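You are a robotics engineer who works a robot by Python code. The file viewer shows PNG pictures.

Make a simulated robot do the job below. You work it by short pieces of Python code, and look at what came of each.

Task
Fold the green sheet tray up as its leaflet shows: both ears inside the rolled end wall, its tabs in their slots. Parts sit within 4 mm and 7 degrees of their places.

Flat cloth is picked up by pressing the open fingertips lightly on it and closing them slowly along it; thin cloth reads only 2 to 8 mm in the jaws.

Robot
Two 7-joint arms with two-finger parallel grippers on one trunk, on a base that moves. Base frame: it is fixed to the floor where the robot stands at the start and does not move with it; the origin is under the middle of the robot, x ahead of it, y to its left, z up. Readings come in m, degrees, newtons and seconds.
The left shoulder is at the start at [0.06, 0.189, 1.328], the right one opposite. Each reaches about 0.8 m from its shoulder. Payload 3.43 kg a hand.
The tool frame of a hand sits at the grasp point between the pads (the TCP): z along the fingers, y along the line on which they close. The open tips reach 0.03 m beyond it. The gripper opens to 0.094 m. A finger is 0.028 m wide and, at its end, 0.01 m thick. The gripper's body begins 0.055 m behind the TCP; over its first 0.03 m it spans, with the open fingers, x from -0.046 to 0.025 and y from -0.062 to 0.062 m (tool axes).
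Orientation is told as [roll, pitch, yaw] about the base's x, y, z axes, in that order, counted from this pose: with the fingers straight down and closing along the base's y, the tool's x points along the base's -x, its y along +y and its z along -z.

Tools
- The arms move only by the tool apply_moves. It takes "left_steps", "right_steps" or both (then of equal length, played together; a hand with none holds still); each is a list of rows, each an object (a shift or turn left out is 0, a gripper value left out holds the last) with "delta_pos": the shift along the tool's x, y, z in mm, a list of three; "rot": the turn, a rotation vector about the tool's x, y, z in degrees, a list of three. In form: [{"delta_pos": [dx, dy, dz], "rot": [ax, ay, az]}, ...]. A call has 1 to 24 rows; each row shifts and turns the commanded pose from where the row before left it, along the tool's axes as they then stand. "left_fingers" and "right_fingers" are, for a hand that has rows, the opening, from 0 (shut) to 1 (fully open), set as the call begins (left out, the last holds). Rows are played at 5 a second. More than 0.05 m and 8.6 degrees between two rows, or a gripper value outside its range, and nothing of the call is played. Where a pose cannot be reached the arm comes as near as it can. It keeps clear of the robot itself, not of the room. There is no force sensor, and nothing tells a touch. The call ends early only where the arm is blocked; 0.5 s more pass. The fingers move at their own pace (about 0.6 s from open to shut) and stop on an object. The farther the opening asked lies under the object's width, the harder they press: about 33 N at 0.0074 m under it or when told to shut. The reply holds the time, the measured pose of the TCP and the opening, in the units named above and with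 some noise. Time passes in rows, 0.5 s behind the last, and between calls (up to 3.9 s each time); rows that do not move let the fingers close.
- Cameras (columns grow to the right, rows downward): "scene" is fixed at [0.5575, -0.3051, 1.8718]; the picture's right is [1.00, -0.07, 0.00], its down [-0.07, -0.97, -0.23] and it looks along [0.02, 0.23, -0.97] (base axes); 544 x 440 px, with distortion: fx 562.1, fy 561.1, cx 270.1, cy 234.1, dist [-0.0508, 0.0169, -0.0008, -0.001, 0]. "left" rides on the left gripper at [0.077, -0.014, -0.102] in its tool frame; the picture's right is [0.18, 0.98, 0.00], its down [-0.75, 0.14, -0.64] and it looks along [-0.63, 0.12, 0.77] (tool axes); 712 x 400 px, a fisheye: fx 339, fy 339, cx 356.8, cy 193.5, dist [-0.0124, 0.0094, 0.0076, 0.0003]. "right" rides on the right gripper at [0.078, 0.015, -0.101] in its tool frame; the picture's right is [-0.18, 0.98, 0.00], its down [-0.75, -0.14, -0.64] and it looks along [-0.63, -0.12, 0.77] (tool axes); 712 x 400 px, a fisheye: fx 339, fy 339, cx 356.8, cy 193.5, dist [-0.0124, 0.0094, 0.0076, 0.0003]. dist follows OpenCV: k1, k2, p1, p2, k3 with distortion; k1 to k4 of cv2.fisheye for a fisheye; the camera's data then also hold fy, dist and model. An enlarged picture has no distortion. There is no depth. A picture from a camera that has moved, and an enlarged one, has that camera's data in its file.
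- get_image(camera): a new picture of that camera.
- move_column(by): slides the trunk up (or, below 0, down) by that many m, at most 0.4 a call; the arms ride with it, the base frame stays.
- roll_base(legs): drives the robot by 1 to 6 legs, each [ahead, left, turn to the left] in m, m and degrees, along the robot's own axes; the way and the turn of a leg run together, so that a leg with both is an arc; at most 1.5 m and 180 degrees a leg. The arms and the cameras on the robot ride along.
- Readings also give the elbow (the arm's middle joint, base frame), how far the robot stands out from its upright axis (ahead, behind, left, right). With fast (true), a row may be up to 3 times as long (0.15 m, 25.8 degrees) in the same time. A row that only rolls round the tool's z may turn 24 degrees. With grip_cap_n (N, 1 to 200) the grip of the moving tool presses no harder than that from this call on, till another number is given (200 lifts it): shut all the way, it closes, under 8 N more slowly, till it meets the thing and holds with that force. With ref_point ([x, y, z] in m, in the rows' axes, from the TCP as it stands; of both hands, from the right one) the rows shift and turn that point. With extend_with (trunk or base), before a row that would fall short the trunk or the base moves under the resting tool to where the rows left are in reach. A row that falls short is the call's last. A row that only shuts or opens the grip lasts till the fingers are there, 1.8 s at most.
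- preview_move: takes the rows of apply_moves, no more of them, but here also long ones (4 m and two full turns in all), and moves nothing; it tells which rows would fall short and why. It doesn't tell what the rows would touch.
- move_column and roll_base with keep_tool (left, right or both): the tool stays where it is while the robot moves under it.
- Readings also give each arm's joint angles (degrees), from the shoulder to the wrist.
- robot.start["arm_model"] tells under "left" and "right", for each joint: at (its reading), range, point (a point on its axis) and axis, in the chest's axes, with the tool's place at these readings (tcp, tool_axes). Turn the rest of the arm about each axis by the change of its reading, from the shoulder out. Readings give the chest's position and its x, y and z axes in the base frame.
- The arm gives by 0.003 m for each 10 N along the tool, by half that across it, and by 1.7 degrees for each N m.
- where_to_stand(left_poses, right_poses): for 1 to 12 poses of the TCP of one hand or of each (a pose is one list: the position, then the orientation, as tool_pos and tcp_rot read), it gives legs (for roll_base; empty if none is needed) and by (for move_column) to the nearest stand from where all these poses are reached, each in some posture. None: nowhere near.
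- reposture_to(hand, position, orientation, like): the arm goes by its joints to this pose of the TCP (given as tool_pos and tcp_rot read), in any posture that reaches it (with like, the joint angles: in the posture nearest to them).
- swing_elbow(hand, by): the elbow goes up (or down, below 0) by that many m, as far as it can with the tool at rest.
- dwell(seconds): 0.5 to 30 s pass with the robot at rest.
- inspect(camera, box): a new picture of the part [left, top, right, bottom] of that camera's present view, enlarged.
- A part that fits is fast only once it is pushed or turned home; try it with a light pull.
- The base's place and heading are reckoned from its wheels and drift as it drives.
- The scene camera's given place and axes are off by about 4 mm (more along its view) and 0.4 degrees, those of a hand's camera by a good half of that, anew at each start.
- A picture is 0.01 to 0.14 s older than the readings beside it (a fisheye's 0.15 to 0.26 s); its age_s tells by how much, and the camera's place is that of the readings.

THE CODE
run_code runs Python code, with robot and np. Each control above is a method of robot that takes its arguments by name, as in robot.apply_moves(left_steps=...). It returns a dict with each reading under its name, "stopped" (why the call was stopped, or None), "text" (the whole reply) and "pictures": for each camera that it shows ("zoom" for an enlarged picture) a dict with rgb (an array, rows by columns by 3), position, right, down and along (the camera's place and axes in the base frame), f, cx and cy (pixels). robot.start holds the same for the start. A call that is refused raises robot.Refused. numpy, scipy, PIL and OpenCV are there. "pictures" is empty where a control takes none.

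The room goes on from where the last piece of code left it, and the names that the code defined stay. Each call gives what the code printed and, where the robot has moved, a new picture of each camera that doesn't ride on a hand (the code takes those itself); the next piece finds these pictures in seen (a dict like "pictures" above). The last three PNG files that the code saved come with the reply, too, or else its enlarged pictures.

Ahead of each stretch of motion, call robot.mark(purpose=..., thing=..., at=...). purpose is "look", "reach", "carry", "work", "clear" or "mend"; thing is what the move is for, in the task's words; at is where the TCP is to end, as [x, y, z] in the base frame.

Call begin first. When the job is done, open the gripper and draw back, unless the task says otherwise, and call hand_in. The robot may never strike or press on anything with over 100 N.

Request:
begin()

```text
The code runs in /workdir/runs/start0.
time: 0.0
left_tool_pos: [0.3408, 0.0845, 1.1334]
left_tcp_rot: [0.0, 0.0, 0.0]
left_gripper_width: 0.0938
left_joint angles: [-20.3, 15.5, 24.4, 119.9, 0.1, 20.1, 20.1]
left_elbow: [0.2224, 0.1308, 1.5807]
right_tool_pos: [0.3057, -0.1709, 1.1699]
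right_tcp_rot: [0.0, 0.1, 0.0]
right_gripper_width: 0.094
right_joint angles: [-4.4, 4.2, 21.9, 132.0, 0.0, 21.9, 4.4]
right_elbow: [0.1727, -0.1819, 1.6142]
trunk travel left (down, up): [-0.9, 0.09]
robot x, y, heading: [-0.0014, -0.0015, 0.1]
stands out: [0.39, 0.23, 0.273, 0.259]
chest position: [0.0015, -0.0002, 1.3269]
chest axes: [[1.0, 0.0, -0.001], [0.0, 1.0, 0.0003], [0.001, -0.0003, 1.0]]
at 0 s; pictures: scene
```

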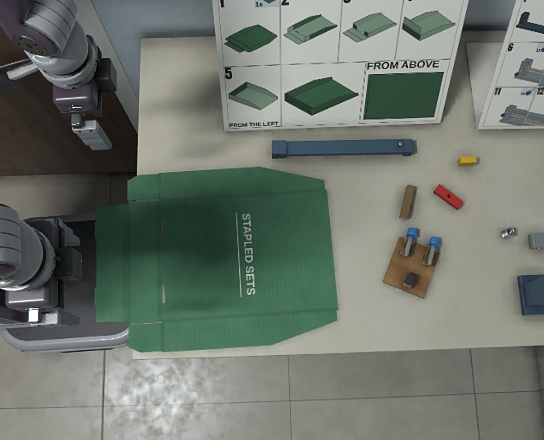

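```python
from PIL import Image
import json
print(robot.start.keys())
print(robot.start['arm_model'])
def save(p,name):
    Image.fromarray(np.asarray(p['rgb']).astype('uint8')).save(name)
r=robot.inspect(camera='scene',box=[205,0,475,140]); save(r['pictures']['zoom'],'leaf.png')
print({k:v for k,v in r['pictures']['zoom'].items() if k!='rgb'}, r['pictures']['zoom']['rgb'].shape)
l=robot.get_image(camera='left'); save(l['pictures']['left'],'l.png')
rr=robot.get_image(camera='right'); save(rr['pictures']['right'],'r.png')
print(l['text'])
```

```text
dict_keys(['stopped', 'text', 'time', 'left_tool_pos', 'left_tcp_rot', 'left_gripper_width', 'left_joint angles', 'left_elbow', 'right_tool_pos', 'right_tcp_rot', 'right_gripper_width', 'right_joint angles', 'right_elbow', 'trunk travel left (down, up)', 'robot x, y, heading', 'stands out', 'chest position', 'chest axes', 'pictures', 'arm_model'])
{'left': {'at': [-20.26, 15.5, 24.37, 119.9, 0.13, 20.12, 20.12], 'range': [[-129.0, 129.0], [-18.0, 155.0], [-26.0, 95.0], [2.0, 147.0], [-164.0, 164.0], [-115.0, 55.0], [-172.0, 172.0]], 'point': [[0.0587, 0.1892, -0.0996], [0.0586, 0.1892, 0.0004], [0.0983, 0.1745, 0.1534], [0.2186, 0.1301, 0.2532], [0.2773, 0.1084, 0.184], [0.3371, 0.0864, 0.0115], [0.3373, 0.0863, -0.0585]], 'axis': [[-0.001, 0.0003, 1.0], [0.3463, 0.9381, 0.0001], [0.3463, 0.9381, 0.0001], [0.3463, 0.9381, 0.0001], [-0.3253, 0.12, 0.938], [0.3443, 0.9388, -0.0007], [-0.0026, 0.0017, 1.0]], 'slides': [False, False, False, False, False, False, False], 'tcp': [0.3377, 0.086, -0.1935], 'tool_axes': [[-1.0, 0.0003, -0.0026], [0.0003, 1.0, -0.0017], [0.0026, -0.0017, -1.0]]}, 'right': {'at': [-4.37, 4.21, 21.9, 132.03, -0.01, 21.86, 4.37], 'range': [[-129.0, 129.0], [-18.0, 155.0], [-26.0, 95.0], [2.0, 147.0], [-164.0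, 164.0], [-115.0, 55.0], [-172.0, 172.0]], 'point': [[0.0587, -0.1885, -0.0995], [0.0586, -0.1885, 0.0005], [0.0701, -0.1875, 0.1589], [0.1707, -0.1798, 0.2863], [0.235, -0.1749, 0.2189], [0.3035, -0.1698, 0.0483], [0.3035, -0.1698, -0.0217]], 'axis': [[0.001, -0.0003, -1.0], [-0.0761, 0.9971, -0.0003], [-0.0761, 0.9971, -0.0003], [-0.0761, 0.9971, -0.0003], [0.3723, 0.0281, -0.9277], [-0.0762, 0.9971, -0.0004], [0.0011, -0.0003, -1.0]], 'slides': [False, False, False, False, False, False, False], 'tcp': [0.3037, -0.1698, -0.1567], 'tool_axes': [[-1.0, -0.0001, -0.0011], [-0.0001, 1.0, -0.0003], [0.0011, -0.0003, -1.0]]}}
{'position': array([ 0.5575, -0.3051,  1.8718]), 'right': array([ 0.9973, -0.074 ,  0.    ]), 'down': array([-0.0719, -0.9696, -0.2338]), 'along': array([ 0.0173,  0.2331, -0.9723]), 'f': 1117.9, 'cx': 130.1, 'cy': 476.1, 'age_s': 0.078} (442, 544, 3)
taken
at 0 s; pictures: leaf.png, l.png, r.png
```

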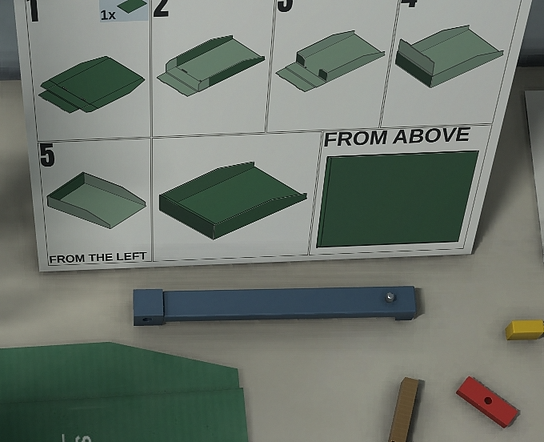

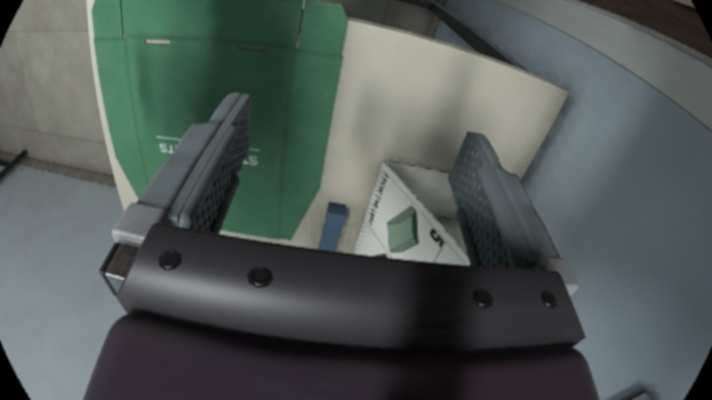

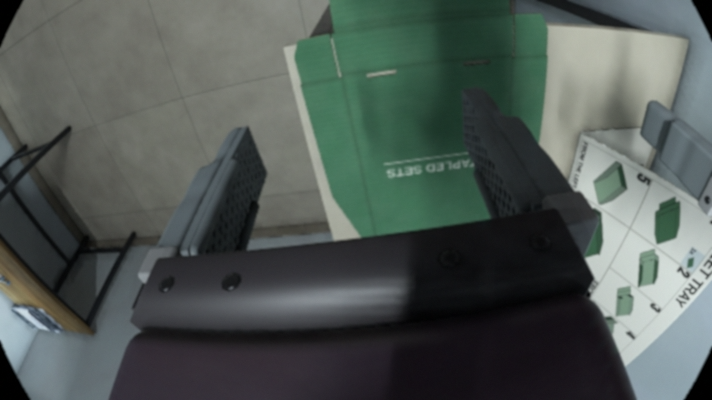

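```python
def zoom(cam,box,name=None):
    r=robot.inspect(camera=cam,box=box); p=r['pictures']['zoom']
    if name: save(p,name)
    return p
ps=[zoom('scene',b) for b in ([218,0,308,70],[275,0,365,70],[335,0,415,65],[385,0,465,65],[218,62,298,132],[280,60,370,132])]
def tile(ims,n):
    h=max(i.shape[0] for i in ims); w=max(i.shape[1] for i in ims)
    rows=(len(ims)+n-1)//n
    out=np.zeros((rows*h,n*w,3),'uint8')
    for k,i in enumerate(ims):
        out[(k//n)*h:(k//n)*h+i.shape[0],(k%n)*w:(k%n)*w+i.shape[1]]=i
    return out
Image.fromarray(tile([p['rgb'] for p in ps[:4]],2)).save('a.png')
Image.fromarray(tile([p['rgb'] for p in ps[4:]],2)).save('b.png')
ps=[zoom('scene',b) for b in ([85,160,205,260],[85,260,205,360],[240,160,360,260],[240,260,360,360])]
Image.fromarray(tile([ps[i]['rgb'] for i in (0,2,1,3)],2)).save('c.png')
```

```text
at 0 s; pictures: a.png, b.png, c.png
```

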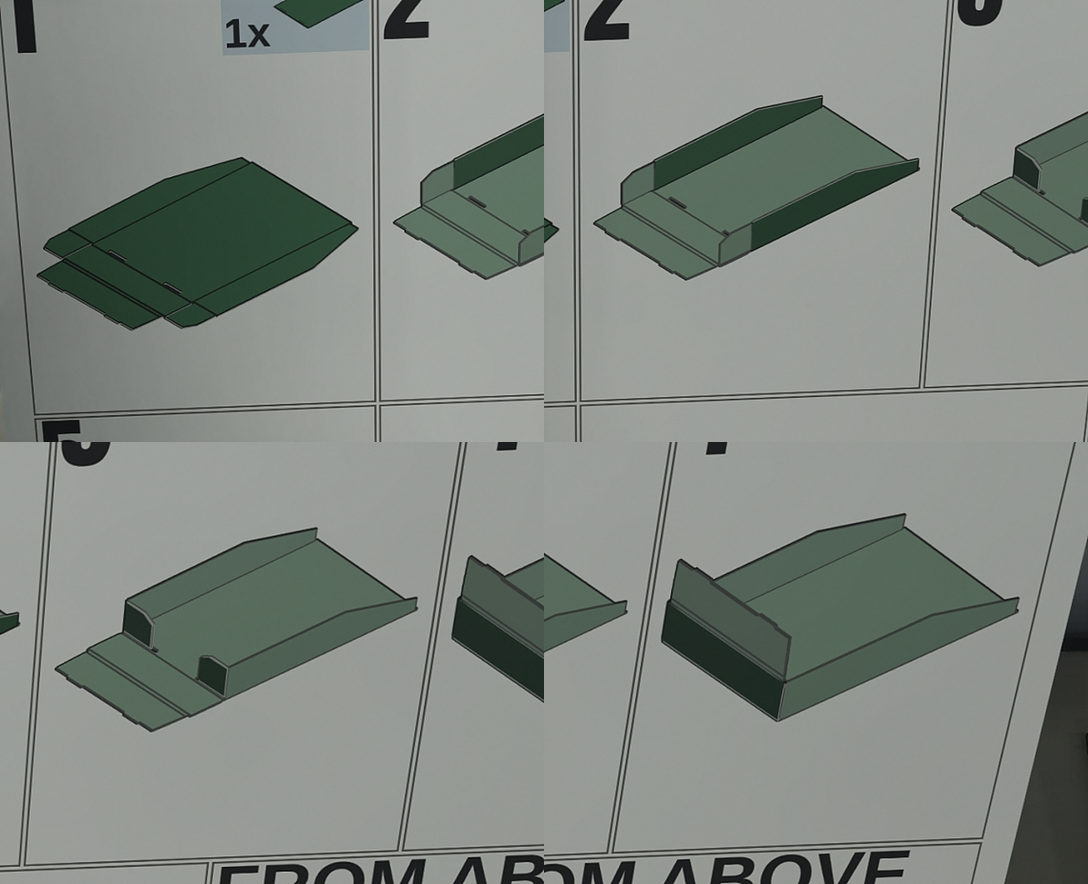

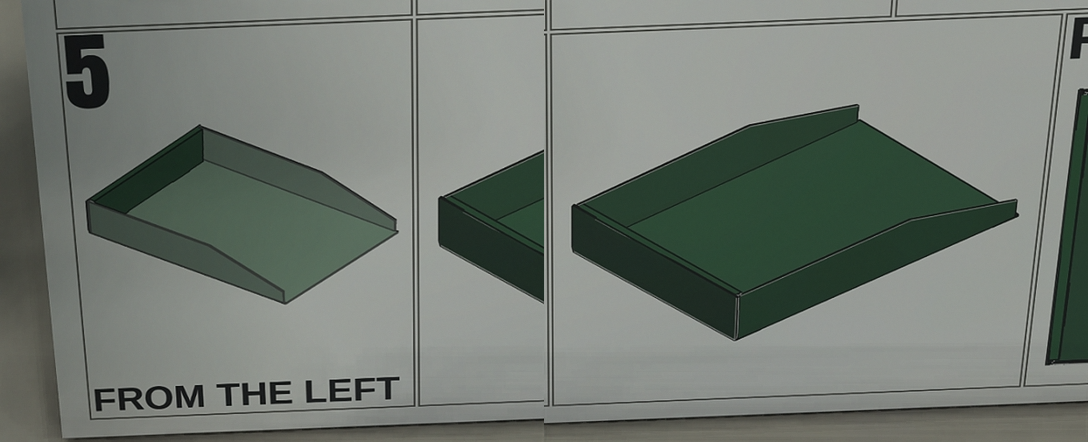

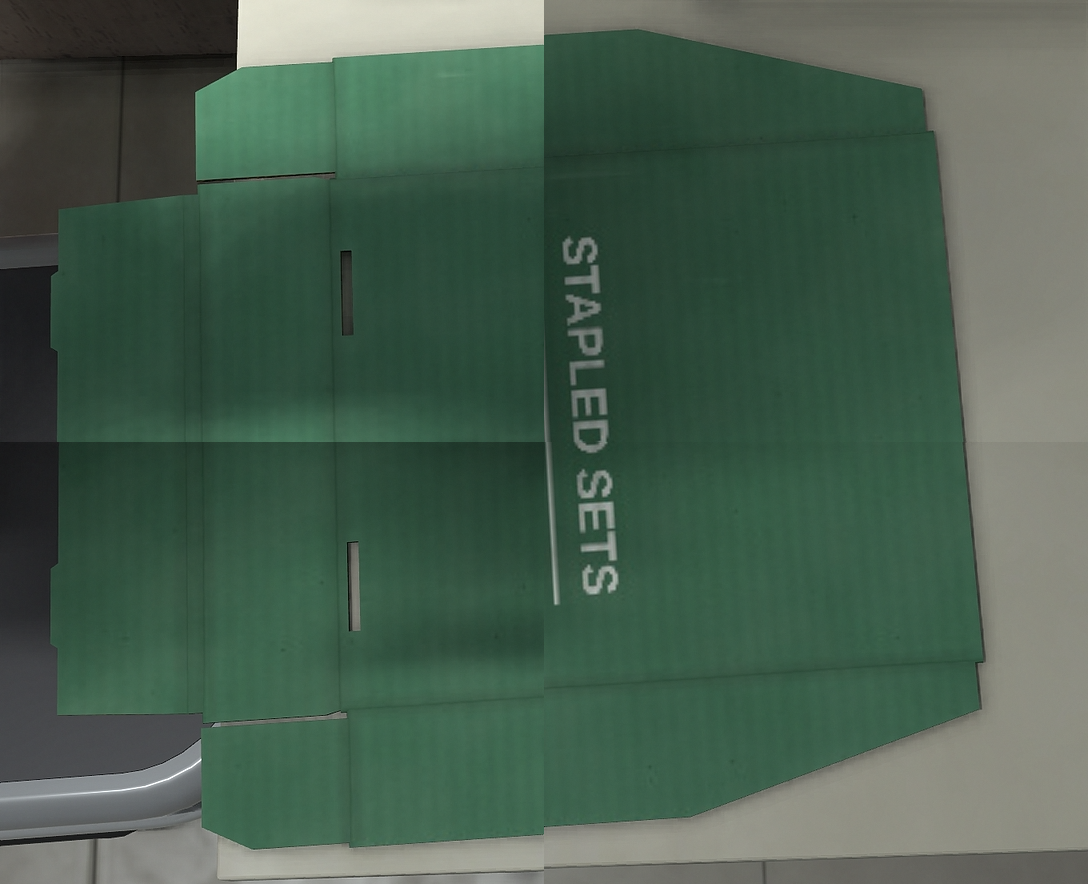

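```python
zl=zoom('left',[60,0,380,200],'zl.png'); zr=zoom('right',[260,0,580,200],'zr.png')
zs=zoom('scene',[85,150,345,360],'zs.png')
for p in (zl,zr,zs): print({k:v for k,v in p.items() if k!='rgb'},p['rgb'].shape)
print({k:v for k,v in l['pictures']['left'].items() if k!='rgb'})
print({k:v for k,v in robot.start['pictures']['scene'].items() if k!='rgb'})
```

```text
{'position': array([0.2639, 0.0702, 1.237 ]), 'right': array([-0.1842,  0.9829, -0.0035]), 'down': array([0.7532, 0.1434, 0.642 ]), 'along': array([ 0.6315,  0.1156, -0.7667]), 'f': 476.0, 'cx': 675.1, 'cy': 569.7, 'age_s': 0.259} (712, 712, 3)
{'position': array([ 0.2285, -0.1554,  1.2717]), 'right': array([1.837e-01, 9.830e-01, 4.000e-04]), 'down': array([ 0.7548, -0.1413,  0.6406]), 'along': array([ 0.6297, -0.1175, -0.7678]), 'f': 577.8, 'cx': 192.5, 'cy': 574.4, 'age_s': 0.197} (712, 712, 3)
{'position': array([ 0.5575, -0.3051,  1.8718]), 'right': array([ 0.9973, -0.074 ,  0.    ]), 'down': array([-0.0719, -0.9696, -0.2338]), 'along': array([ 0.0173,  0.2331, -0.9723]), 'f': 1169.0, 'cx': 387.5, 'cy': 176.5, 'age_s': 0.078} (442, 544, 3)
{'position': array([0.2639, 0.0702, 1.237 ]), 'right': array([-0.1842,  0.9829, -0.0035]), 'down': array([0.7532, 0.1434, 0.642 ]), 'along': array([ 0.6315,  0.1156, -0.7667]), 'f': 339.0, 'cx': 356.8, 'cy': 193.5, 'fy': 339.0, 'dist': array([-0.0124,  0.0094,  0.0076,  0.0003]), 'model': 'fisheye', 'age_s': 0.259}
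{'position': array([ 0.5575, -0.3051,  1.8718]), 'right': array([ 0.9973, -0.074 ,  0.    ]), 'down': array([-0.0719, -0.9696, -0.2338]), 'along': array([ 0.0173,  0.2331, -0.9723]), 'f': 562.1, 'cx': 270.1, 'cy': 234.1, 'fy': 561.1, 'dist': array([-0.0508,  0.0169, -0.0008, -0.001 ,  0.    ]), 'model': 'radial', 'age_s': 0.078}
at 0 s; pictures: zl.png, zr.png, zs.png
```

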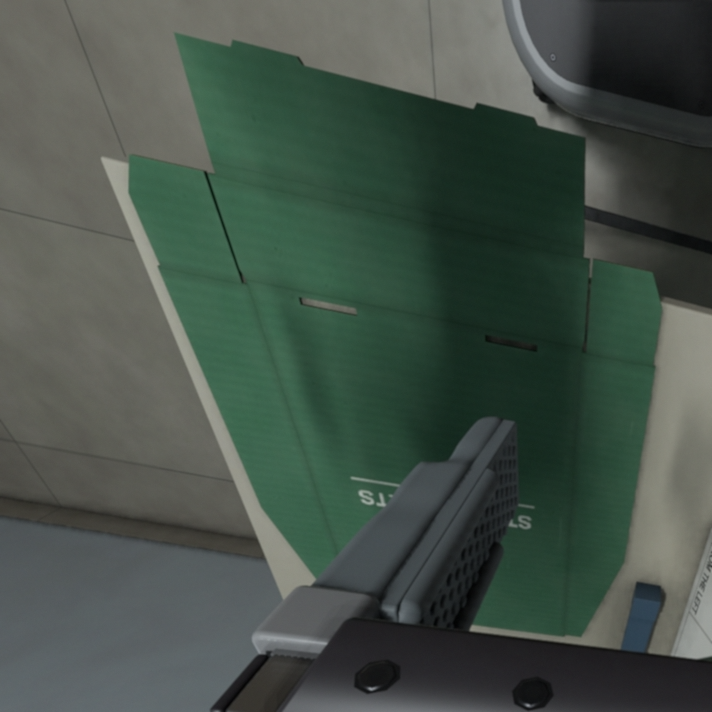

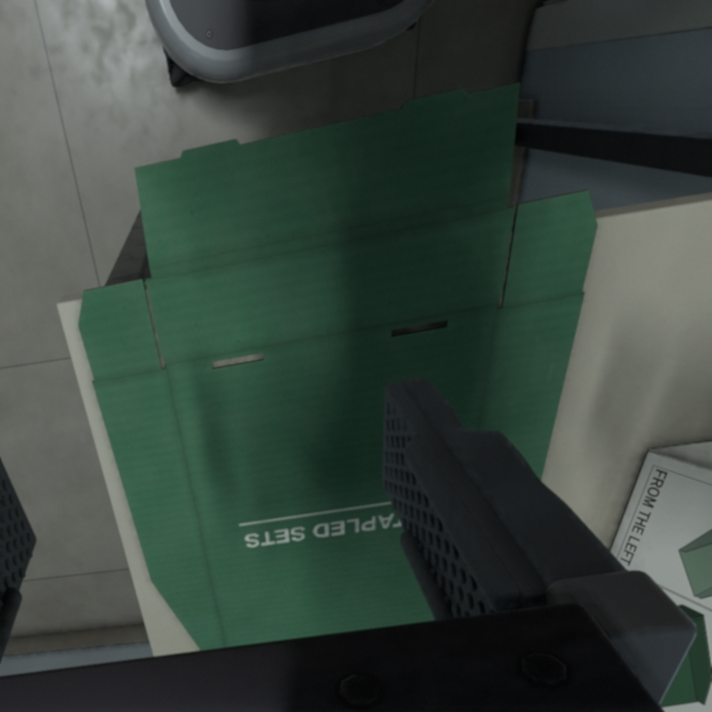

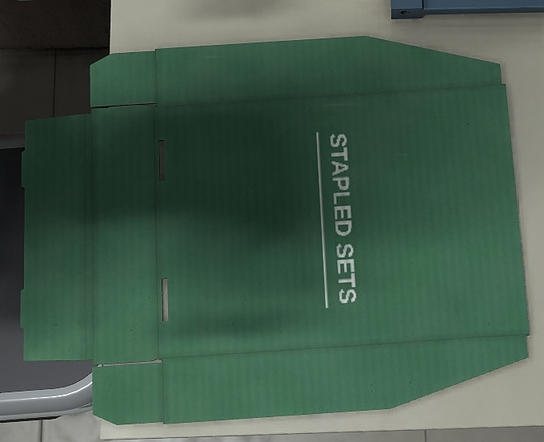

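```python
import cv2
from scipy.spatial.transform import Rotation as Rot
np.set_printoptions(precision=4,suppress=True,linewidth=150)
def ray(p,u,v):
    if 'dist' in p and p.get('dist') is not None:
        K=np.array([[p['f'],0,p['cx']],[0,p.get('fy',p['f']),p['cy']],[0,0,1.]])
        pt=np.array([[[u,v]]],float)
        if p['model']=='fisheye': x,y=cv2.fisheye.undistortPoints(pt,K,np.array(p['dist'],float))[0,0]
        else: x,y=cv2.undistortPoints(pt,K,np.array(p['dist'],float))[0,0]
    else:
        x=(u-p['cx'])/p['f']; y=(v-p['cy'])/p['f']
    d=np.array(p['along'])+x*np.array(p['right'])+y*np.array(p['down'])
    return np.array(p['position'],float),d/np.linalg.norm(d)
def proj(p,X):
    X=np.atleast_2d(X)-np.array(p['position'])
    c=np.stack([X@p['right'],X@p['down'],X@p['along']],1)
    if 'dist' in p and p.get('dist') is not None:
        K=np.array([[p['f'],0,p['cx']],[0,p.get('fy',p['f']),p['cy']],[0,0,1.]])
        if p['model']=='fisheye':
            r=np.hypot(c[:,0],c[:,1]); th=np.arctan2(r,c[:,2]); k=p['dist']
            td=th*(1+k[0]*th**2+k[1]*th**4+k[2]*th**6+k[3]*th**8)
            return np.stack([p['cx']+p['f']*td*c[:,0]/r,p['cy']+p['f']*td*c[:,1]/r],1)
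        return cv2.projectPoints(c,np.zeros(3),np.zeros(3),K,np.array(p['dist'],float))[0][:,0]
    return np.stack([p['cx']+p['f']*c[:,0]/c[:,2],p['cy']+p['f']*c[:,1]/c[:,2]],1)
def tri(obs):
    A=np.zeros((3,3));b=np.zeros(3);rs=[]
    for p,u,v in obs:
        o,d=ray(p,u,v);M=np.eye(3)-np.outer(d,d);A+=M;b+=M@o;rs.append((o,M))
    X=np.linalg.solve(A,b)
    return X,[round(1000*np.linalg.norm(M@(X-o)),1) for o,M in rs]
def onz(p,u,v,z):
    o,d=ray(p,u,v);return o+d*(z-o[2])/d[2]
c0,c1,c2,c3=ps  # c0 top-left, c1 bottom-left, c2 top-right, c3 bottom-right
pts={'flapR':[(zl,175,33),(zr,135,168),(c1,58,714-442)],
'flapL':[(zl,585,138),(zr,519,84),(c0,59,210)],
'slotR_a':[(zl,301,300),(zr,213,364),(c1,354,631-442)],
'slotR_b':[(zl,356,311),(zr,263,357),(c1,353,541-442)],
'slotL_a':[(zl,486,339),(zr,392,333),(c0,348,335)],
'slotL_b':[(zl,537,348),(zr,447,324),(c0,347,251)],
'tablecorner':[(zl,101,157),(zr,57,302),(c1,218,878-442)],
'earR':[(zl,130,154),(zr,84,290),(c1,202,827-442)],
'earL':[(zl,653,272),(zr,589,190),(c0,196,92)],
'sideR':[(zl,159,266),(zr,93,381),(c1,351,847-442)],
'sideL':[(zl,656,367),(zr,584,292),(c0,333,58)],
}
for k,o in pts.items(): print(k,*tri(o),' hands only',*tri(o[:2]))
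```

```text
flapR [ 0.2559 -0.1981  0.8661] [np.float64(2.1), np.float64(4.1), np.float64(3.8)]  hands only [ 0.2564 -0.1935  0.8731] [np.float64(1.6), np.float64(1.6)]
flapL [0.2575 0.014  0.8677] [np.float64(2.2), np.float64(2.3), np.float64(3.7)]  hands only [0.2582 0.0157 0.8692] [np.float64(1.2), np.float64(1.2)]
slotR_a [ 0.3765 -0.1725  0.8652] [np.float64(2.5), np.float64(4.5), np.float64(4.4)]  hands only [ 0.3749 -0.168   0.8721] [np.float64(2.0), np.float64(2.0)]
slotR_b [ 0.3771 -0.1363  0.8666] [np.float64(1.7), np.float64(3.3), np.float64(3.5)]  hands only [ 0.376  -0.1334  0.8715] [np.float64(1.3), np.float64(1.3)]
slotL_a [ 0.3777 -0.0488  0.8671] [np.float64(2.9), np.float64(3.6), np.float64(4.2)]  hands only [ 0.3772 -0.0466  0.8707] [np.float64(2.2), np.float64(2.2)]
slotL_b [ 0.378  -0.0126  0.8673] [np.float64(2.1), np.float64(3.1), np.float64(3.8)]  hands only [ 0.3772 -0.0109  0.8708] [np.float64(1.5), np.float64(1.5)]
tablecorner [ 0.3184 -0.268   0.8613] [np.float64(2.8), np.float64(4.7), np.float64(3.7)]  hands only [ 0.3175 -0.2614  0.8699] [np.float64(2.3), np.float64(2.3)]
earR [ 0.3134 -0.2474  0.8651] [np.float64(2.5), np.float64(4.6), np.float64(4.0)]  hands only [ 0.3127 -0.2412  0.8733] [np.float64(1.9), np.float64(1.9)]
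earL [0.3154 0.0626 0.8676] [np.float64(2.3), np.float64(2.5), np.float64(3.5)]  hands only [0.3156 0.0642 0.869 ] [np.float64(1.5), np.float64(1.5)]
sideR [ 0.3729 -0.2595  0.8641] [np.float64(2.5), np.float64(4.6), np.float64(4.2)]  hands only [ 0.371  -0.2531  0.8722] [np.float64(1.9), np.float64(1.9)]
sideL [0.3744 0.074  0.867 ] [np.float64(3.0), np.float64(2.5), np.float64(3.6)]  hands only [0.3748 0.0757 0.8676] [np.float64(2.1), np.float64(2.1)]
at 0 s; pictures: none, as the robot has not moved
```

```python
Z=0.867
P={'flapL':(c0,59,210),'flapR':(c1,58,714-442),'tabL_a':(c0,51,277),'tabL_b':(c0,51,348),'tabR_a':(c1,51,570-442),'tabR_b':(c1,51,643-442),
'cr2L':(c0,184,196),'cr1L':(c0,198,194),'cr2R':(c1,189,713-442),'cr1R':(c1,203,713-442),
'wallL_top':(c0,198,183),'wallL_base':(c0,329,178),'wallR_top':(c1,203,723-442),'wallR_base':(c1,340,711-442),
'earL_in':(c0,197,180),'earL_out1':(c0,196,92),'earL_out2':(c0,239,69),'earL_root_out':(c0,333,63),'sideL_near':(c0,333,58),'earL_root_in':(c0,335,173),
'earR_in':(c1,202,729-442),'earR_out1':(c1,202,827-442),'earR_out2':(c1,253,849-442),'earR_root_out':(c1,351,843-442),'sideR_near':(c1,351,847-442),'earR_root_in':(c1,347,719-442),
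'slotL1':(c0,341,251),'slotL2':(c0,352,251),'slotL3':(c0,353,335),'slotL4':(c0,342,335),
'slotR1':(c1,347,542-442),'slotR2':(c1,358,541-442),'slotR3':(c1,360,630-442),'slotR4':(c1,349,631-442),
'sideL_kink':(c2,638-544,29),'sideL_far':(c2,922-544,89),'sideL_farroot':(c2,926-544,131),'floorL_far':(c2,934-544,131),
'sideR_kink':(c3,692-544,817-442),'sideR_far':(c3,980-544,709-442),'sideR_farroot':(c3,976-544,662-442),'floorR_far':(c3,984-544,661-442),
'tabcorner':(c1,218,878-442),'tabedge':(c0,238,0),'tabedge2':(c3,1087-544,850-442)}
W={k:onz(*v,Z) for k,v in P.items()}
for k,v in W.items(): print(k,v[:2]*1000)
a=zoom('scene',[115,185,185,235]);b=zoom('scene',[115,290,185,345])
Image.fromarray(tile([a['rgb'],b['rgb']],2)).resize((1632,663),Image.LANCZOS).save('a.png')
```

```text
flapL [256.1759  10.6571]
flapR [ 254.6637 -201.7575]
tabL_a [252.7635 -18.5419]
tabL_b [252.734  -49.3309]
tabR_a [ 251.8743 -142.6281]
tabR_b [ 251.8508 -172.6985]
cr2L [309.1374  12.9308]
cr1L [315.0811  13.3774]
cr2R [ 307.7317 -205.2915]
cr1R [ 313.403  -205.7124]
wallL_top [315.1535  18.2602]
wallL_base [370.7779  16.3582]
wallR_top [ 313.3417 -209.7409]
wallR_base [ 368.9238 -209.0245]
earL_in [314.7491  19.6252]
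earL_out1 [314.9033  59.1289]
earL_out2 [333.5028  68.1914]
earL_root_out [373.9033  67.9257]
sideL_near [373.9661  70.2003]
earL_root_in [373.3859  18.3923]
earR_in [ 312.9005 -212.1244]
earR_out1 [ 312.3104 -251.1616]
earR_out2 [ 332.577  -261.3404]
earR_root_out [ 371.8415 -261.8915]
sideR_near [ 371.7955 -263.4633]
earR_root_in [ 371.6668 -212.4563]
slotL1 [374.9563 -16.2255]
slotL2 [379.5908 -16.5694]
slotL3 [378.935  -53.0892]
slotL4 [374.3385 -52.7481]
slotR1 [ 373.7612 -140.0256]
slotR2 [ 378.3029 -139.9455]
slotR3 [ 378.0189 -176.7355]
slotR4 [ 373.5158 -176.8115]
sideL_kink [565.4756  68.7851]
sideL_far [684.7449  32.6752]
sideL_farroot [684.6282  13.7947]
floorL_far [688.027   13.5425]
sideR_kink [ 563.605  -265.2177]
sideR_far [ 683.0307 -231.0633]
sideR_farroot [ 683.3407 -212.0921]
floorR_far [ 686.6249 -211.9298]
tabcorner [ 318.3895 -271.6687]
tabedge [333.6619  99.7978]
tabedge2 [ 719.9513 -289.7902]
at 0 s; pictures: a.png
```

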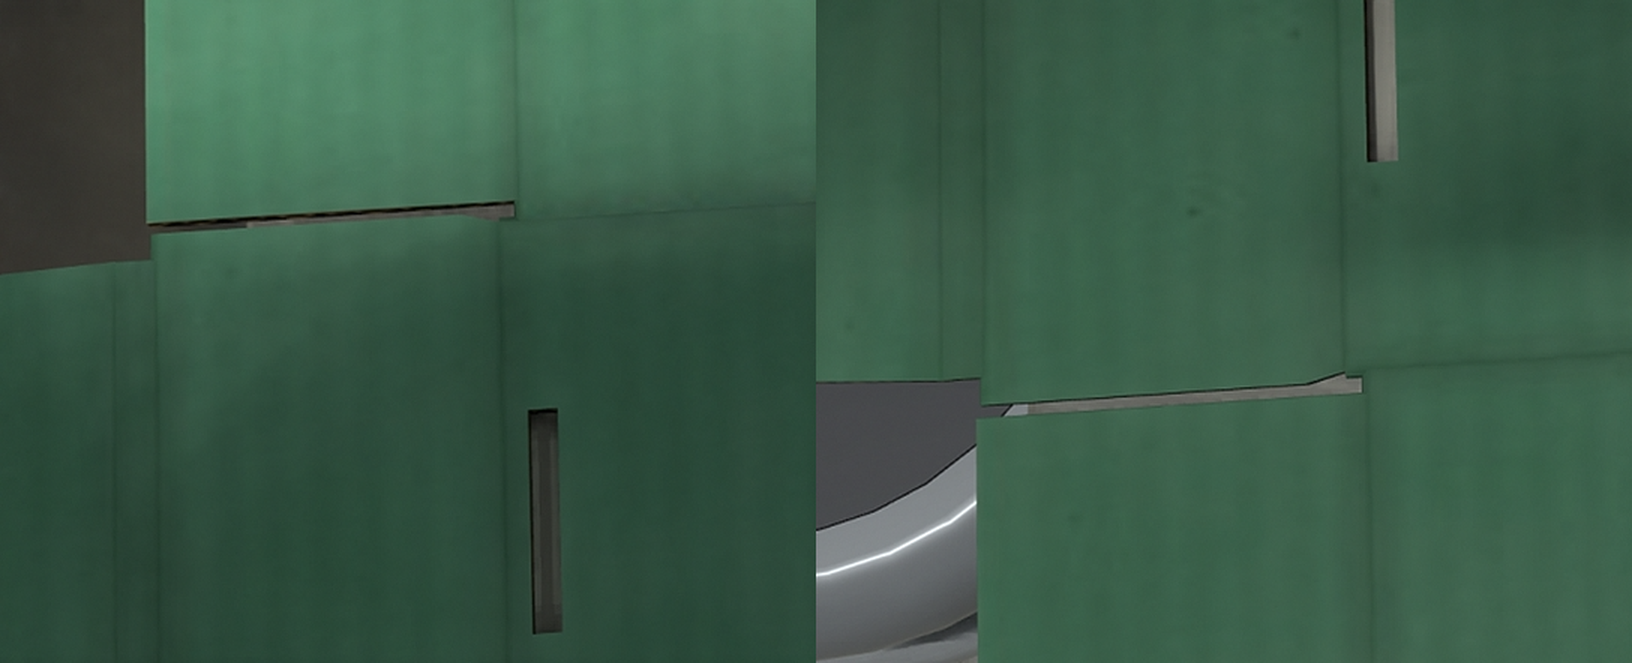

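```python
S0=robot.start['pictures']['scene']; L0=l['pictures']['left']; R0=rr['pictures']['right']
print('table left corner',tri([(S0,141,38),(L0,568,92),(R0,688,38)]))
for uv in [(5,175),(60,174),(130,173)]: print('door foot',onz(S0,*uv,0))
a=zoom('scene',[0,0,190,160]);b=zoom('scene',[0,190,190,360])
Image.fromarray(tile([a['rgb'],b['rgb']],2)).save('a.png')
a=zoom('left',[400,0,712,220]);b=zoom('right',[560,0,712,220])
Image.fromarray(tile([a['rgb'],b['rgb']],2)).save('b.png')
a=zoom('left',[90,70,290,270]);b=zoom('right',[120,110,300,290])
Image.fromarray(tile([a['rgb'],b['rgb']],2)).save('c.png')
```

```text
table left corner (array([0.3441, 0.367 , 0.8631]), [np.float64(1.4), np.float64(3.2), np.float64(2.8)])
door foot [-0.3314  0.4284  0.    ]
door foot [-0.1342  0.4169  0.    ]
door foot [ 0.1145  0.4016 -0.    ]
at 0 s; pictures: a.png, b.png, c.png
```

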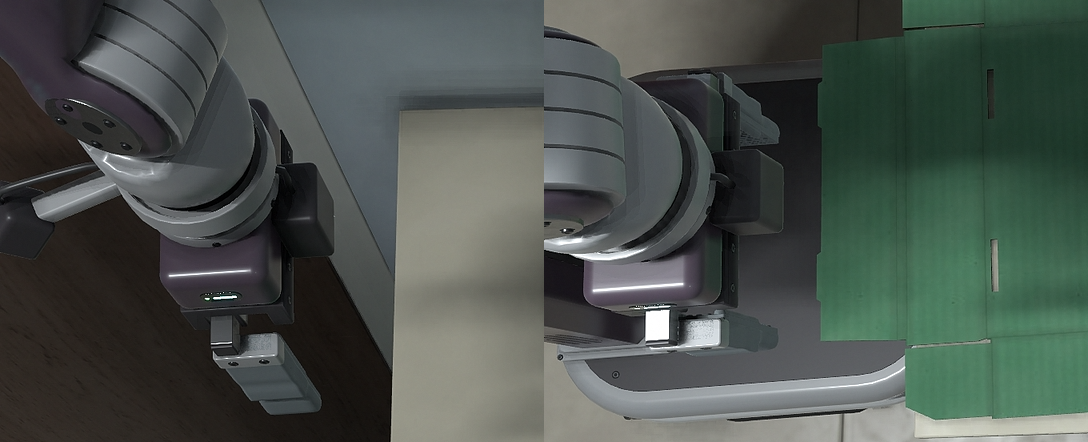

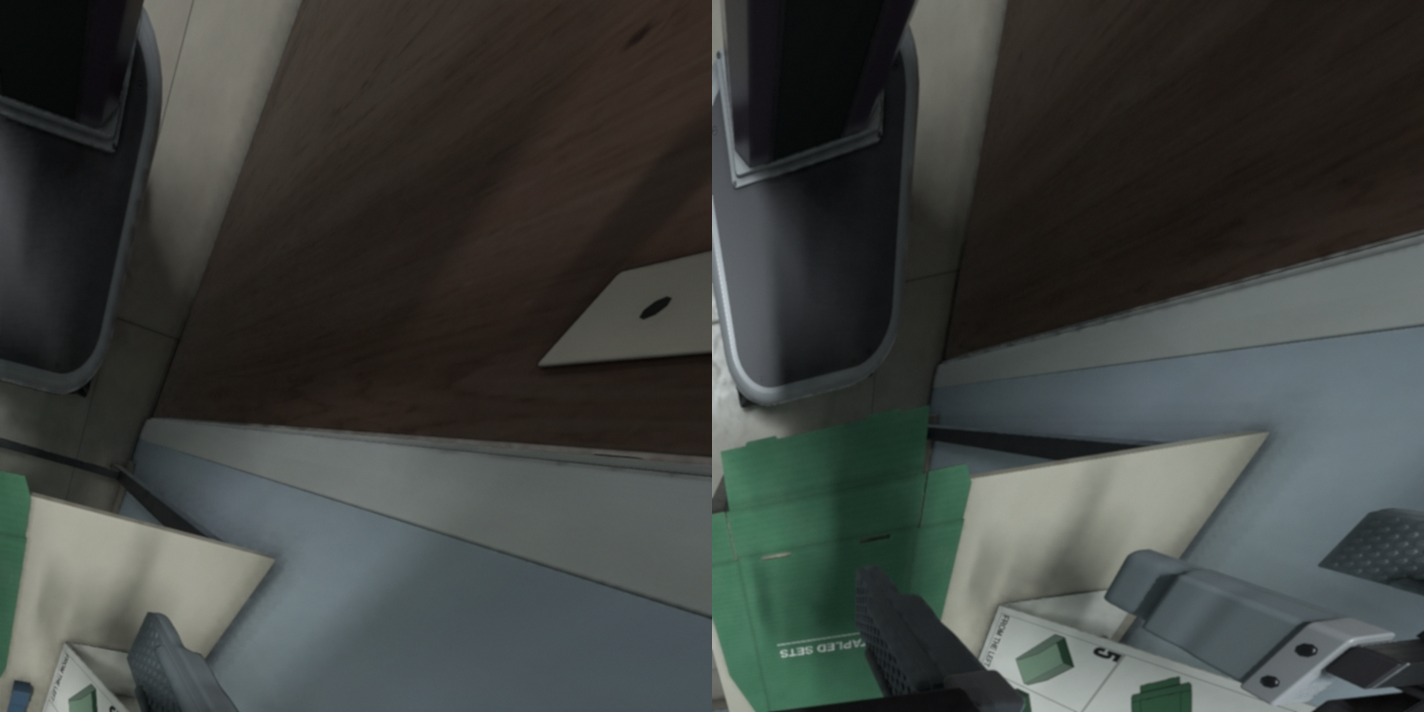

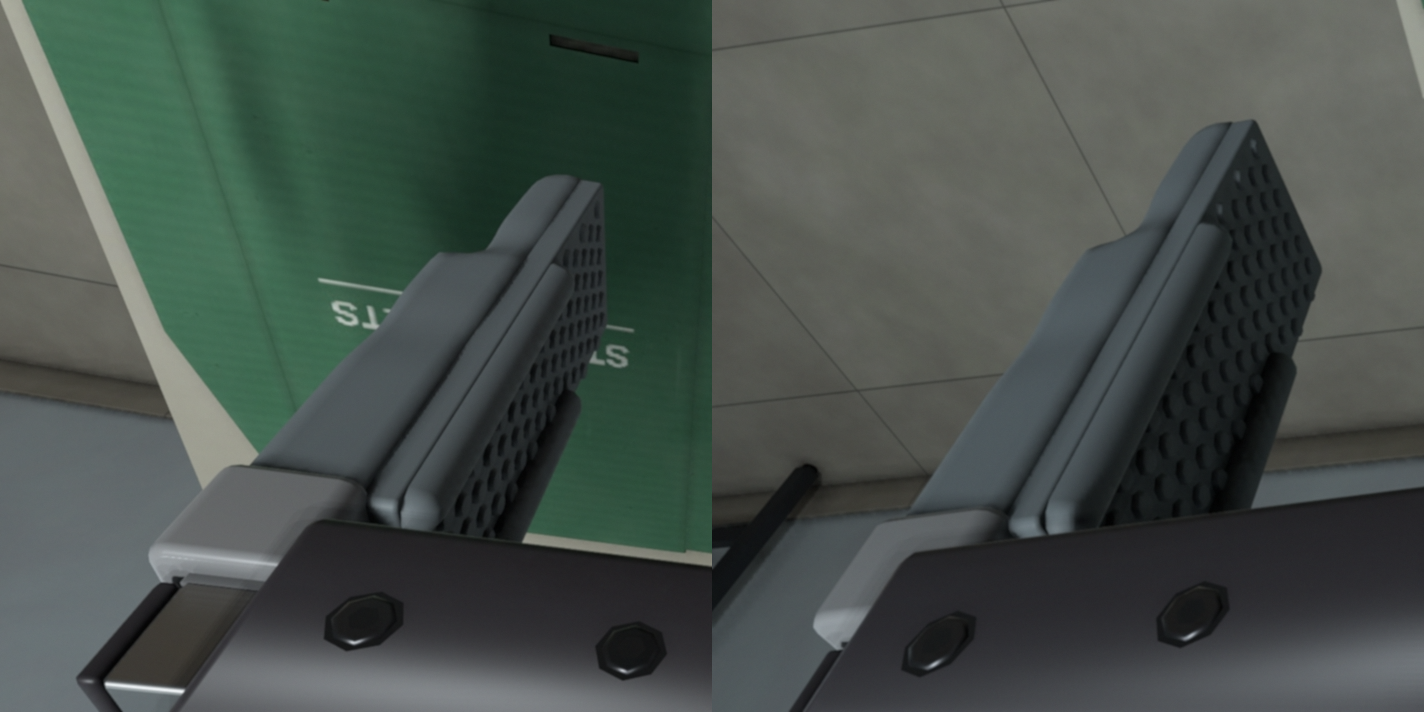

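```python
a=zoom('left',[400,0,712,220])
def ony(p,u,v,y):
    o,d=ray(p,u,v);return o+d*(y-o[1])/d[1]
for uv in [(540,366),(622,271),(656,307),(711,352),(711,252),(711,460)]: print(uv,ony(a,*uv,0.395))
# finger tip corners in the tool frame
def Rof(rpy): return Rot.from_euler('xyz',rpy,degrees=True).as_matrix()@np.diag([-1.,1,-1])
def rpyof(R): return Rot.from_matrix(R@np.diag([-1.,1,-1])).as_euler('xyz',degrees=True)
st=robot.start
b=zoom('right',[120,110,300,290])
Rr=Rof(st['right_tcp_rot']);pr=np.array(st['right_tool_pos'])
def intool(p,u,v,R,t,ax,val):
    o,d=ray(p,u,v);o=R.T@(o-t);d=R.T@d
    return 1000*(o+d*(val-o[ax])/d[ax])
for uv in [(1253,121),(1321,268),(1228,228),(1296,360)]: print('on pad plane',intool(b,uv[0]-712,uv[1],Rr,pr,1,-0.047))
for uv in [(1253,121),(1215,124),(1195,135),(1140,228),(1087,251),(1050,310),(917,512)]: print('on side plane',intool(b,uv[0]-712,uv[1],Rr,pr,0,0.013))
a=zoom('left',[560,0,712,400],'a.png')
```

```text
(540, 366) [0.1802 0.395  0.9427]
(622, 271) [0.1393 0.395  0.9424]
(656, 307) [0.1589 0.395  0.9743]
(711, 352) [0.1806 0.395  1.0131]
(711, 252) [0.1402 0.395  0.9753]
(711, 460) [0.2222 0.395  1.0522]
on pad plane [ 16.0357 -47.      31.9485]
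on pad plane [-11.7162 -47.      32.6213]
on pad plane [ 11.0528 -47.      11.3244]
on pad plane [-13.3922 -47.      11.6753]
on side plane [ 13.     -50.093   38.5609]
on side plane [ 13.     -56.7322  39.8676]
on side plane [ 13.     -59.2043  37.2164]
on side plane [ 13.     -58.88    11.7282]
on side plane [ 13.     -65.0595   7.9981]
on side plane [ 13.     -64.7601  -4.5635]
on side plane [ 13.     -64.754  -36.4588]
at 0 s; pictures: a.png
```

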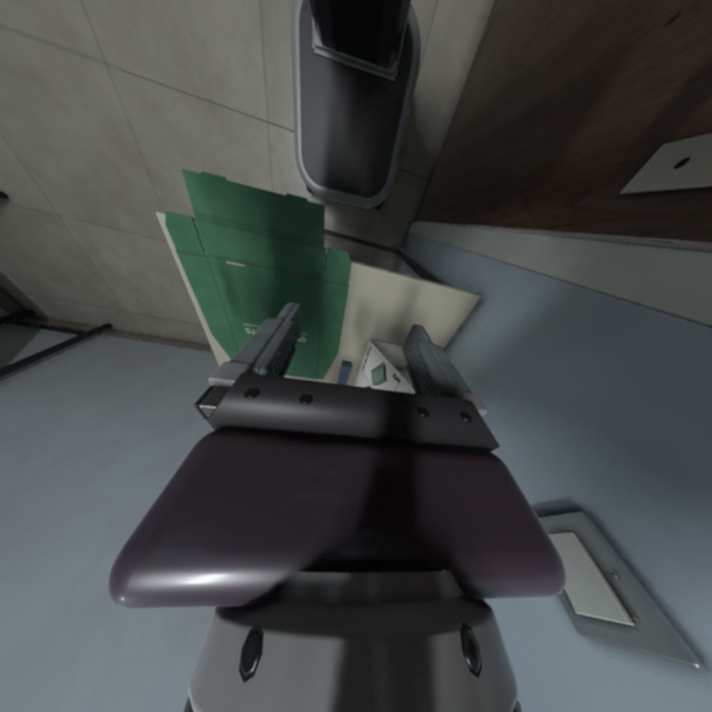

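```python
from PIL import ImageDraw
def tool2w(R,t,X): return np.atleast_2d(X)@R.T+t
ims=[];ZZ={}
for h,P0 in (('left',L0),('right',R0)):
    R=Rof(st[h+'_tcp_rot']);t=np.array(st[h+'_tool_pos'])
    for s in (-1,1):
        C=tool2w(R,t,[[0.014,s*0.047,0.03],[-0.014,s*0.047,0.03]])
        uv=proj(P0,C);c=uv.mean(0)
        p=zoom(h,[int(c[0]-45),int(c[1]-45),int(c[0]+45),int(c[1]+45)]);ZZ[h,s]=p
        im=np.array(p['rgb']).astype(float); im=(255*(im/255)**0.6).astype('uint8')
        print(h,s,proj(p,C))
        for q in proj(p,C): cv2.circle(im,(int(q[0]),int(q[1])),3,(255,0,0),-1)
        ims.append(im)
Image.fromarray(tile(ims[:2],2)).save('a.png');Image.fromarray(tile(ims[2:],2)).save('b.png')
```

```text
left -1 [[382.2993 191.0592]
 [387.6561 575.7532]]
left 1 [[417.4683 195.0681]
 [262.1836 542.9666]]
right -1 [[304.9266 198.1694]
 [461.7488 543.6835]]
right 1 [[336.8084 184.0145]
 [331.9634 572.1117]]
at 0 s; pictures: a.png, b.png
```

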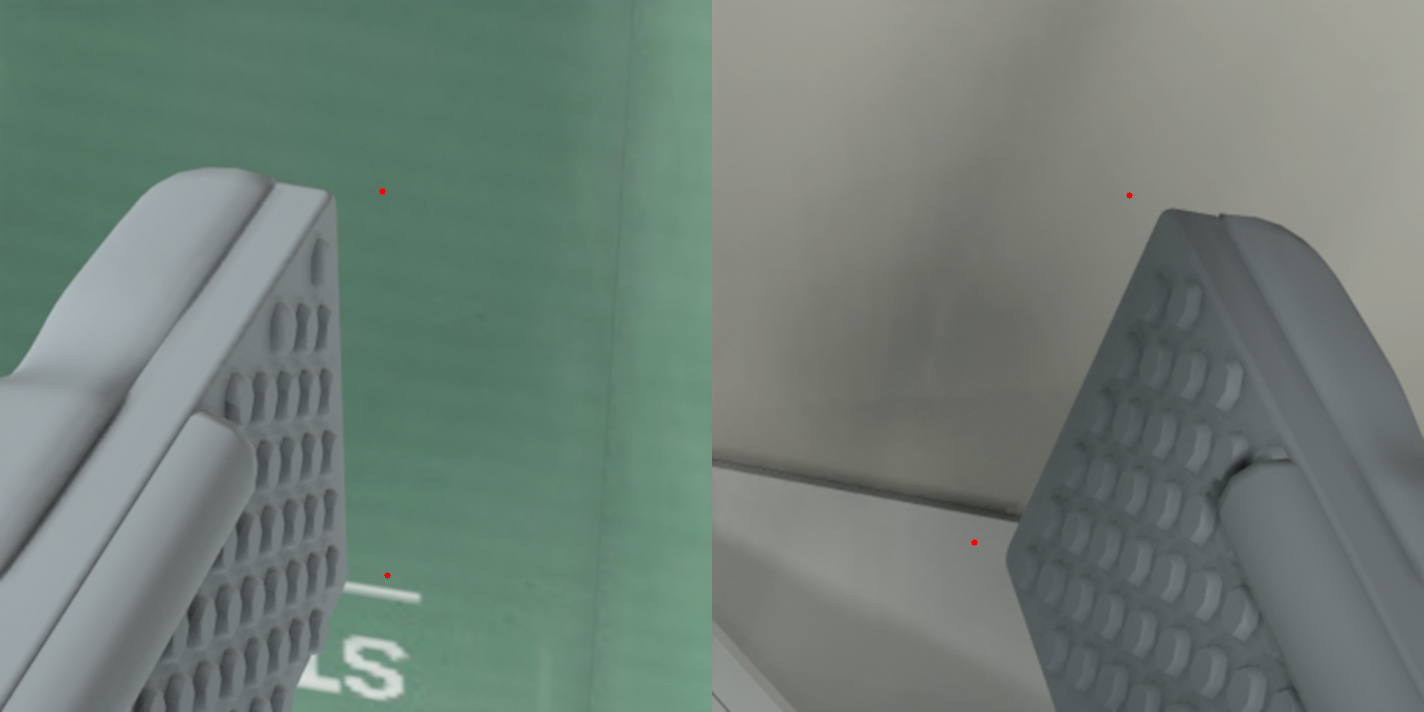

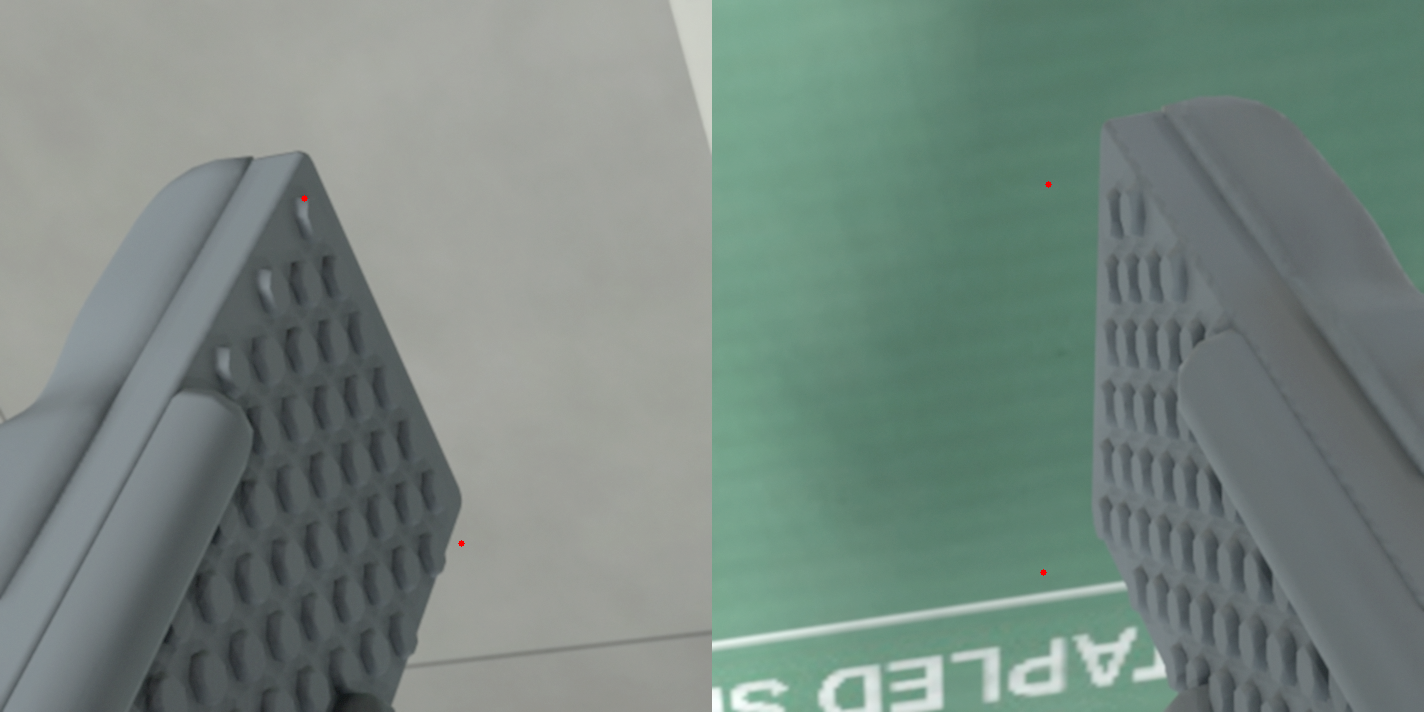

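```python
from scipy.optimize import least_squares
fin={('left',-1):[(334,191),(347,592)],('left',1):[(1165-712,207),(1004-712,560)],('right',-1):[(307,150),(464,500)],('right',1):[(1102-712,121),(1092-712,524)]}
pts['tableL']=[(L0,568,92),(R0,688,38),(S0,141,38)]
CAL={'scene':np.zeros(6),'left':np.zeros(6),'right':np.zeros(6)}
def corr(p,e):
    A=np.stack([p['right'],p['down'],p['along']],1)
    q=dict(p); q['position']=np.array(p['position'])+A@e[:3]/1000
    B=A@Rot.from_rotvec(np.radians(e[3:])).as_matrix()
    q['right'],q['down'],q['along']=B.T
    return q
names=list(pts)
def res(x):
    E={'left':x[0:6],'right':x[6:12],'scene':x[12:18]}; g,zt,hw,z=x[18:22]; r=[]
    for h in ('left','right'):
        r+=list(E[h][:3]/1.6)+list(E[h][3:]/0.18)
        R=Rof(st[h+'_tcp_rot']);t=np.array(st[h+'_tool_pos'])
        for s in (-1,1):
            C=tool2w(R,t,np.array([[hw,s*g,zt],[-hw,s*g,zt]])/1000)
            r+=list(((proj(corr(ZZ[h,s],E[h]),C)-np.array(fin[h,s]))/5).ravel())
    r+=list(E['scene'][:3]/np.array([3,3,5]))+list(E['scene'][3:]/0.3)+[(g-48.5)/2,(zt-30)/0.7,(hw-14)/0.5]
    for i,k in enumerate(names):
        X=np.array([x[22+2*i],x[23+2*i],z-(1.8 if k.startswith('tab') else 0)])/1000
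        for h,(p,u,v) in zip(('left','right','scene'),pts[k]):
            r+=list((proj(corr(p,E[h]),X)[0]-[u,v])/(1.2 if k!='tableL' else 1.5))
    return np.array(r)
x0=np.r_[np.zeros(18),49,30,14,867,np.concatenate([1000*tri(pts[k])[0][:2] for k in names])]
sol=least_squares(res,x0); x=sol.x
cov=np.linalg.inv(sol.jac.T@sol.jac)
print(np.sqrt((sol.fun**2).mean())); print(x[:6],x[6:12],x[12:18],x[18:22],np.sqrt(np.diag(cov))[18:24],sep='\n')
CAL={'left':x[0:6],'right':x[6:12],'scene':x[12:18]}
Z=x[21]/1000
W={k:onz(corr(v[0],CAL['scene']),v[1],v[2],Z) for k,v in P.items()}
for k,v in W.items(): print(k,v[:2]*1000)
```

```text
0.497971566326715
[ 0.4257 -1.1105  1.6938 -0.0008 -0.061   0.0759]
[-1.2899  3.1163 -0.954  -0.092  -0.1127 -0.0271]
[-0.0986 -1.5258  3.4837  0.1781  0.1082  0.0655]
[ 48.9449  30.0905  14.2499 866.0098]
[0.3977 0.6609 0.1624 2.1387 0.9224 0.8749]
flapL [259.0286  15.9008]
flapR [ 257.3804 -196.2329]
tabL_a [255.6046 -13.2723]
tabL_b [255.5551 -44.0319]
tabR_a [ 254.6371 -137.2046]
tabR_b [ 254.5942 -167.2243]
cr2L [311.8826  18.121 ]
cr1L [317.815   18.5615]
cr2R [ 310.3022 -199.8326]
cr1R [ 315.9584 -200.2604]
wallL_top [317.8914  23.4415]
wallL_base [373.4122  21.4864]
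wallR_top [ 315.8939 -204.2813]
wallR_base [ 371.3371 -203.6427]
earL_in [317.4888  24.8062]
earL_out1 [317.6757  64.2937]
earL_out2 [336.2503  73.3374]
earL_root_out [376.5843  73.0361]
sideL_near [376.6493  75.3103]
earL_root_in [376.0178  23.5171]
earR_in [ 315.4519 -206.6597]
earR_out1 [ 314.831  -245.6172]
earR_out2 [ 335.0339 -255.8037]
earR_root_out [ 374.1948 -256.4113]
sideR_near [ 374.1473 -257.9797]
earR_root_in [ 374.0701 -207.0722]
slotL1 [377.5503 -11.084 ]
slotL2 [382.1761 -11.4325]
slotL3 [381.4841 -47.9247]
slotL4 [376.8968 -47.5789]
slotR1 [ 376.2325 -134.759 ]
slotR2 [ 380.7644 -134.6847]
slotR3 [ 380.4435 -171.4203]
slotR4 [ 375.9505 -171.4902]
sideL_kink [567.9226  73.7265]
sideL_far [687.0419  37.4998]
sideL_farroot [686.8887  18.6165]
floorL_far [690.2849  18.3609]
sideR_kink [ 565.5283 -260.0135]
sideR_far [ 684.8202 -226.0854]
sideR_farroot [ 685.1664 -207.1392]
floorR_far [ 688.4466 -206.9817]
tabcorner [ 320.8763 -266.0883]
tabedge [336.4374 104.9402]
tabedge2 [ 721.5736 -284.7783]
at 0 s; pictures: none, as the robot has not moved
```

```python
AM=st['arm_model']
def fk(h,q,chest=np.array([0,0,1.3269]),full=False):
    m=AM[h];R=np.eye(3);t=np.zeros(3);pts_=[]
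    for i in range(7):
        a=np.array(m['axis'][i]);a=a/np.linalg.norm(a);p=np.array(m['point'][i])
        pts_.append(R@p+t+chest)
        Ri=Rot.from_rotvec(a*np.radians(q[i]-m['at'][i])).as_matrix()
        t=t+R@(p-Ri@p);R=R@Ri
    X=R@np.array(m['tcp'])+t+chest; RR=R@np.array(m['tool_axes']).T
    return (X,RR,np.array(pts_)) if full else (X,RR)
def ik(h,X,R,q0,chest,w=0.002):
    rg=np.array(AM[h]['range'])
    q0=np.clip(q0,rg[:,0]+1,rg[:,1]-1)
    def f(q):
        x,r=fk(h,q,chest)
        return np.r_[(x-X)*1000,np.degrees(Rot.from_matrix(r@R.T).as_rotvec())*3,(q-q0)*w]
    s=least_squares(f,q0,bounds=(rg[:,0]+.5,rg[:,1]-.5))
    return s.x,np.linalg.norm(s.fun[:6])
def Rx(a): return Rot.from_euler('x',a,degrees=True).as_matrix()
def Ry(a): return Rot.from_euler('y',a,degrees=True).as_matrix()
def Rz(a): return Rot.from_euler('z',a,degrees=True).as_matrix()
D=np.diag([-1.,1,-1])
def rows_from(p0,poses):
    X,R=p0;out=[]
    for X1,R1 in poses:
        out.append({'delta_pos':[float(v) for v in R.T@(X1-X)*1000],'rot':[float(v) for v in np.degrees(Rot.from_matrix(R.T@R1).as_rotvec())]})
        X,R=X1,R1
    return out
def pose(r,h): return np.array(r[h+'_tool_pos'],float),Rof(r[h+'_tcp_rot'])
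# tray frame (mm): origin mid end crease, mid thickness
HW=112.6; XH=3.0
def TW(T,X,R): 
    Q=Rz(T[3]); return np.array(T[:3])+Q@np.array(X)/1000,Q@R
def earpose(T,s,th,ph=0,xe=28,r=52,al=0):
    # s=+1 left, -1 right; th wall angle, ph ear angle; TCP xe from ear hinge, r from side crease
    X=np.array([-xe,s*r,0.]);R=Rz(s*al)@Rx(-s*90)@D
    E=Ry(ph); X=E@X+np.array([XH,0,0]);R=E@R
    A=Rx(s*th); return TW(T,A@X+np.array([0,s*HW,0]),A@R)
T0=[0.3724,-0.0911,0.865,-0.56]
T1=[0.3724-0.068,-0.0911-0.045,0.865,-0.56]
for s in (1,-1):
    for th,ph in ((0,0),(90,0),(115,0),(90,90)):
        X,R=earpose(T1,s,th,ph);print(s,th,ph,X,rpyof(R))
def pl(p): return [float(v) for v in np.r_[p[0],rpyof(p[1])]]
LP=[earpose(T1,1,*a) for a in ((0,0),(45,0),(90,0),(115,0),(90,110))]
RP=[earpose(T1,-1,*a) for a in ((0,0),(45,0),(90,0),(115,0),(90,110))]
print(robot.where_to_stand(left_poses=[pl(p) for p in LP],right_poses=[pl(p) for p in RP])['text'])
print(robot.preview_move(left_steps=rows_from(pose(st,'left'),LP))['text'])
print(robot.preview_move(right_steps=rows_from(pose(st,'right'),RP))['text'])
```

```text
1 0 0 [0.281  0.0287 0.865 ] [-90.     0.    -0.56]
1 90 0 [ 0.2805 -0.0233  0.917 ] [ 0.    0.   -0.56]
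1 115 0 [ 0.2803 -0.0452  0.9121] [25.    0.   -0.56]
1 90 90 [ 0.3082 -0.0515  0.917 ] [ 0.    0.   89.44]
-1 0 0 [ 0.2778 -0.3004  0.865 ] [90.    0.   -0.56]
-1 90 0 [ 0.2783 -0.2485  0.917 ] [ 0.    0.   -0.56]
-1 115 0 [ 0.2785 -0.2265  0.9121] [-25.     0.    -0.56]
-1 90 90 [ 0.3066 -0.2207  0.917 ] [ -0.     0.   -90.56]
legs: [[0.0, -0.075, 0.0]]
by: -0.2
left hand would fall short: row 1, 2, 4, 5 (row 1: joint 6 at its end (1 is at the shoulder); short by 0.107 m and 35.0 degrees; another posture of the arm reaches the last pose; with extend_with the robot looks for a place from which the rows are in reach)
right hand would fall short: row 1, 2, 4 (row 1: joint 6 at its end (1 is at the shoulder); short by 0.117 m and 32.0 degrees; another posture of the arm reaches the last pose; with extend_with the robot looks for a place from which the rows are in reach)
at 0 s; pictures: scene
```

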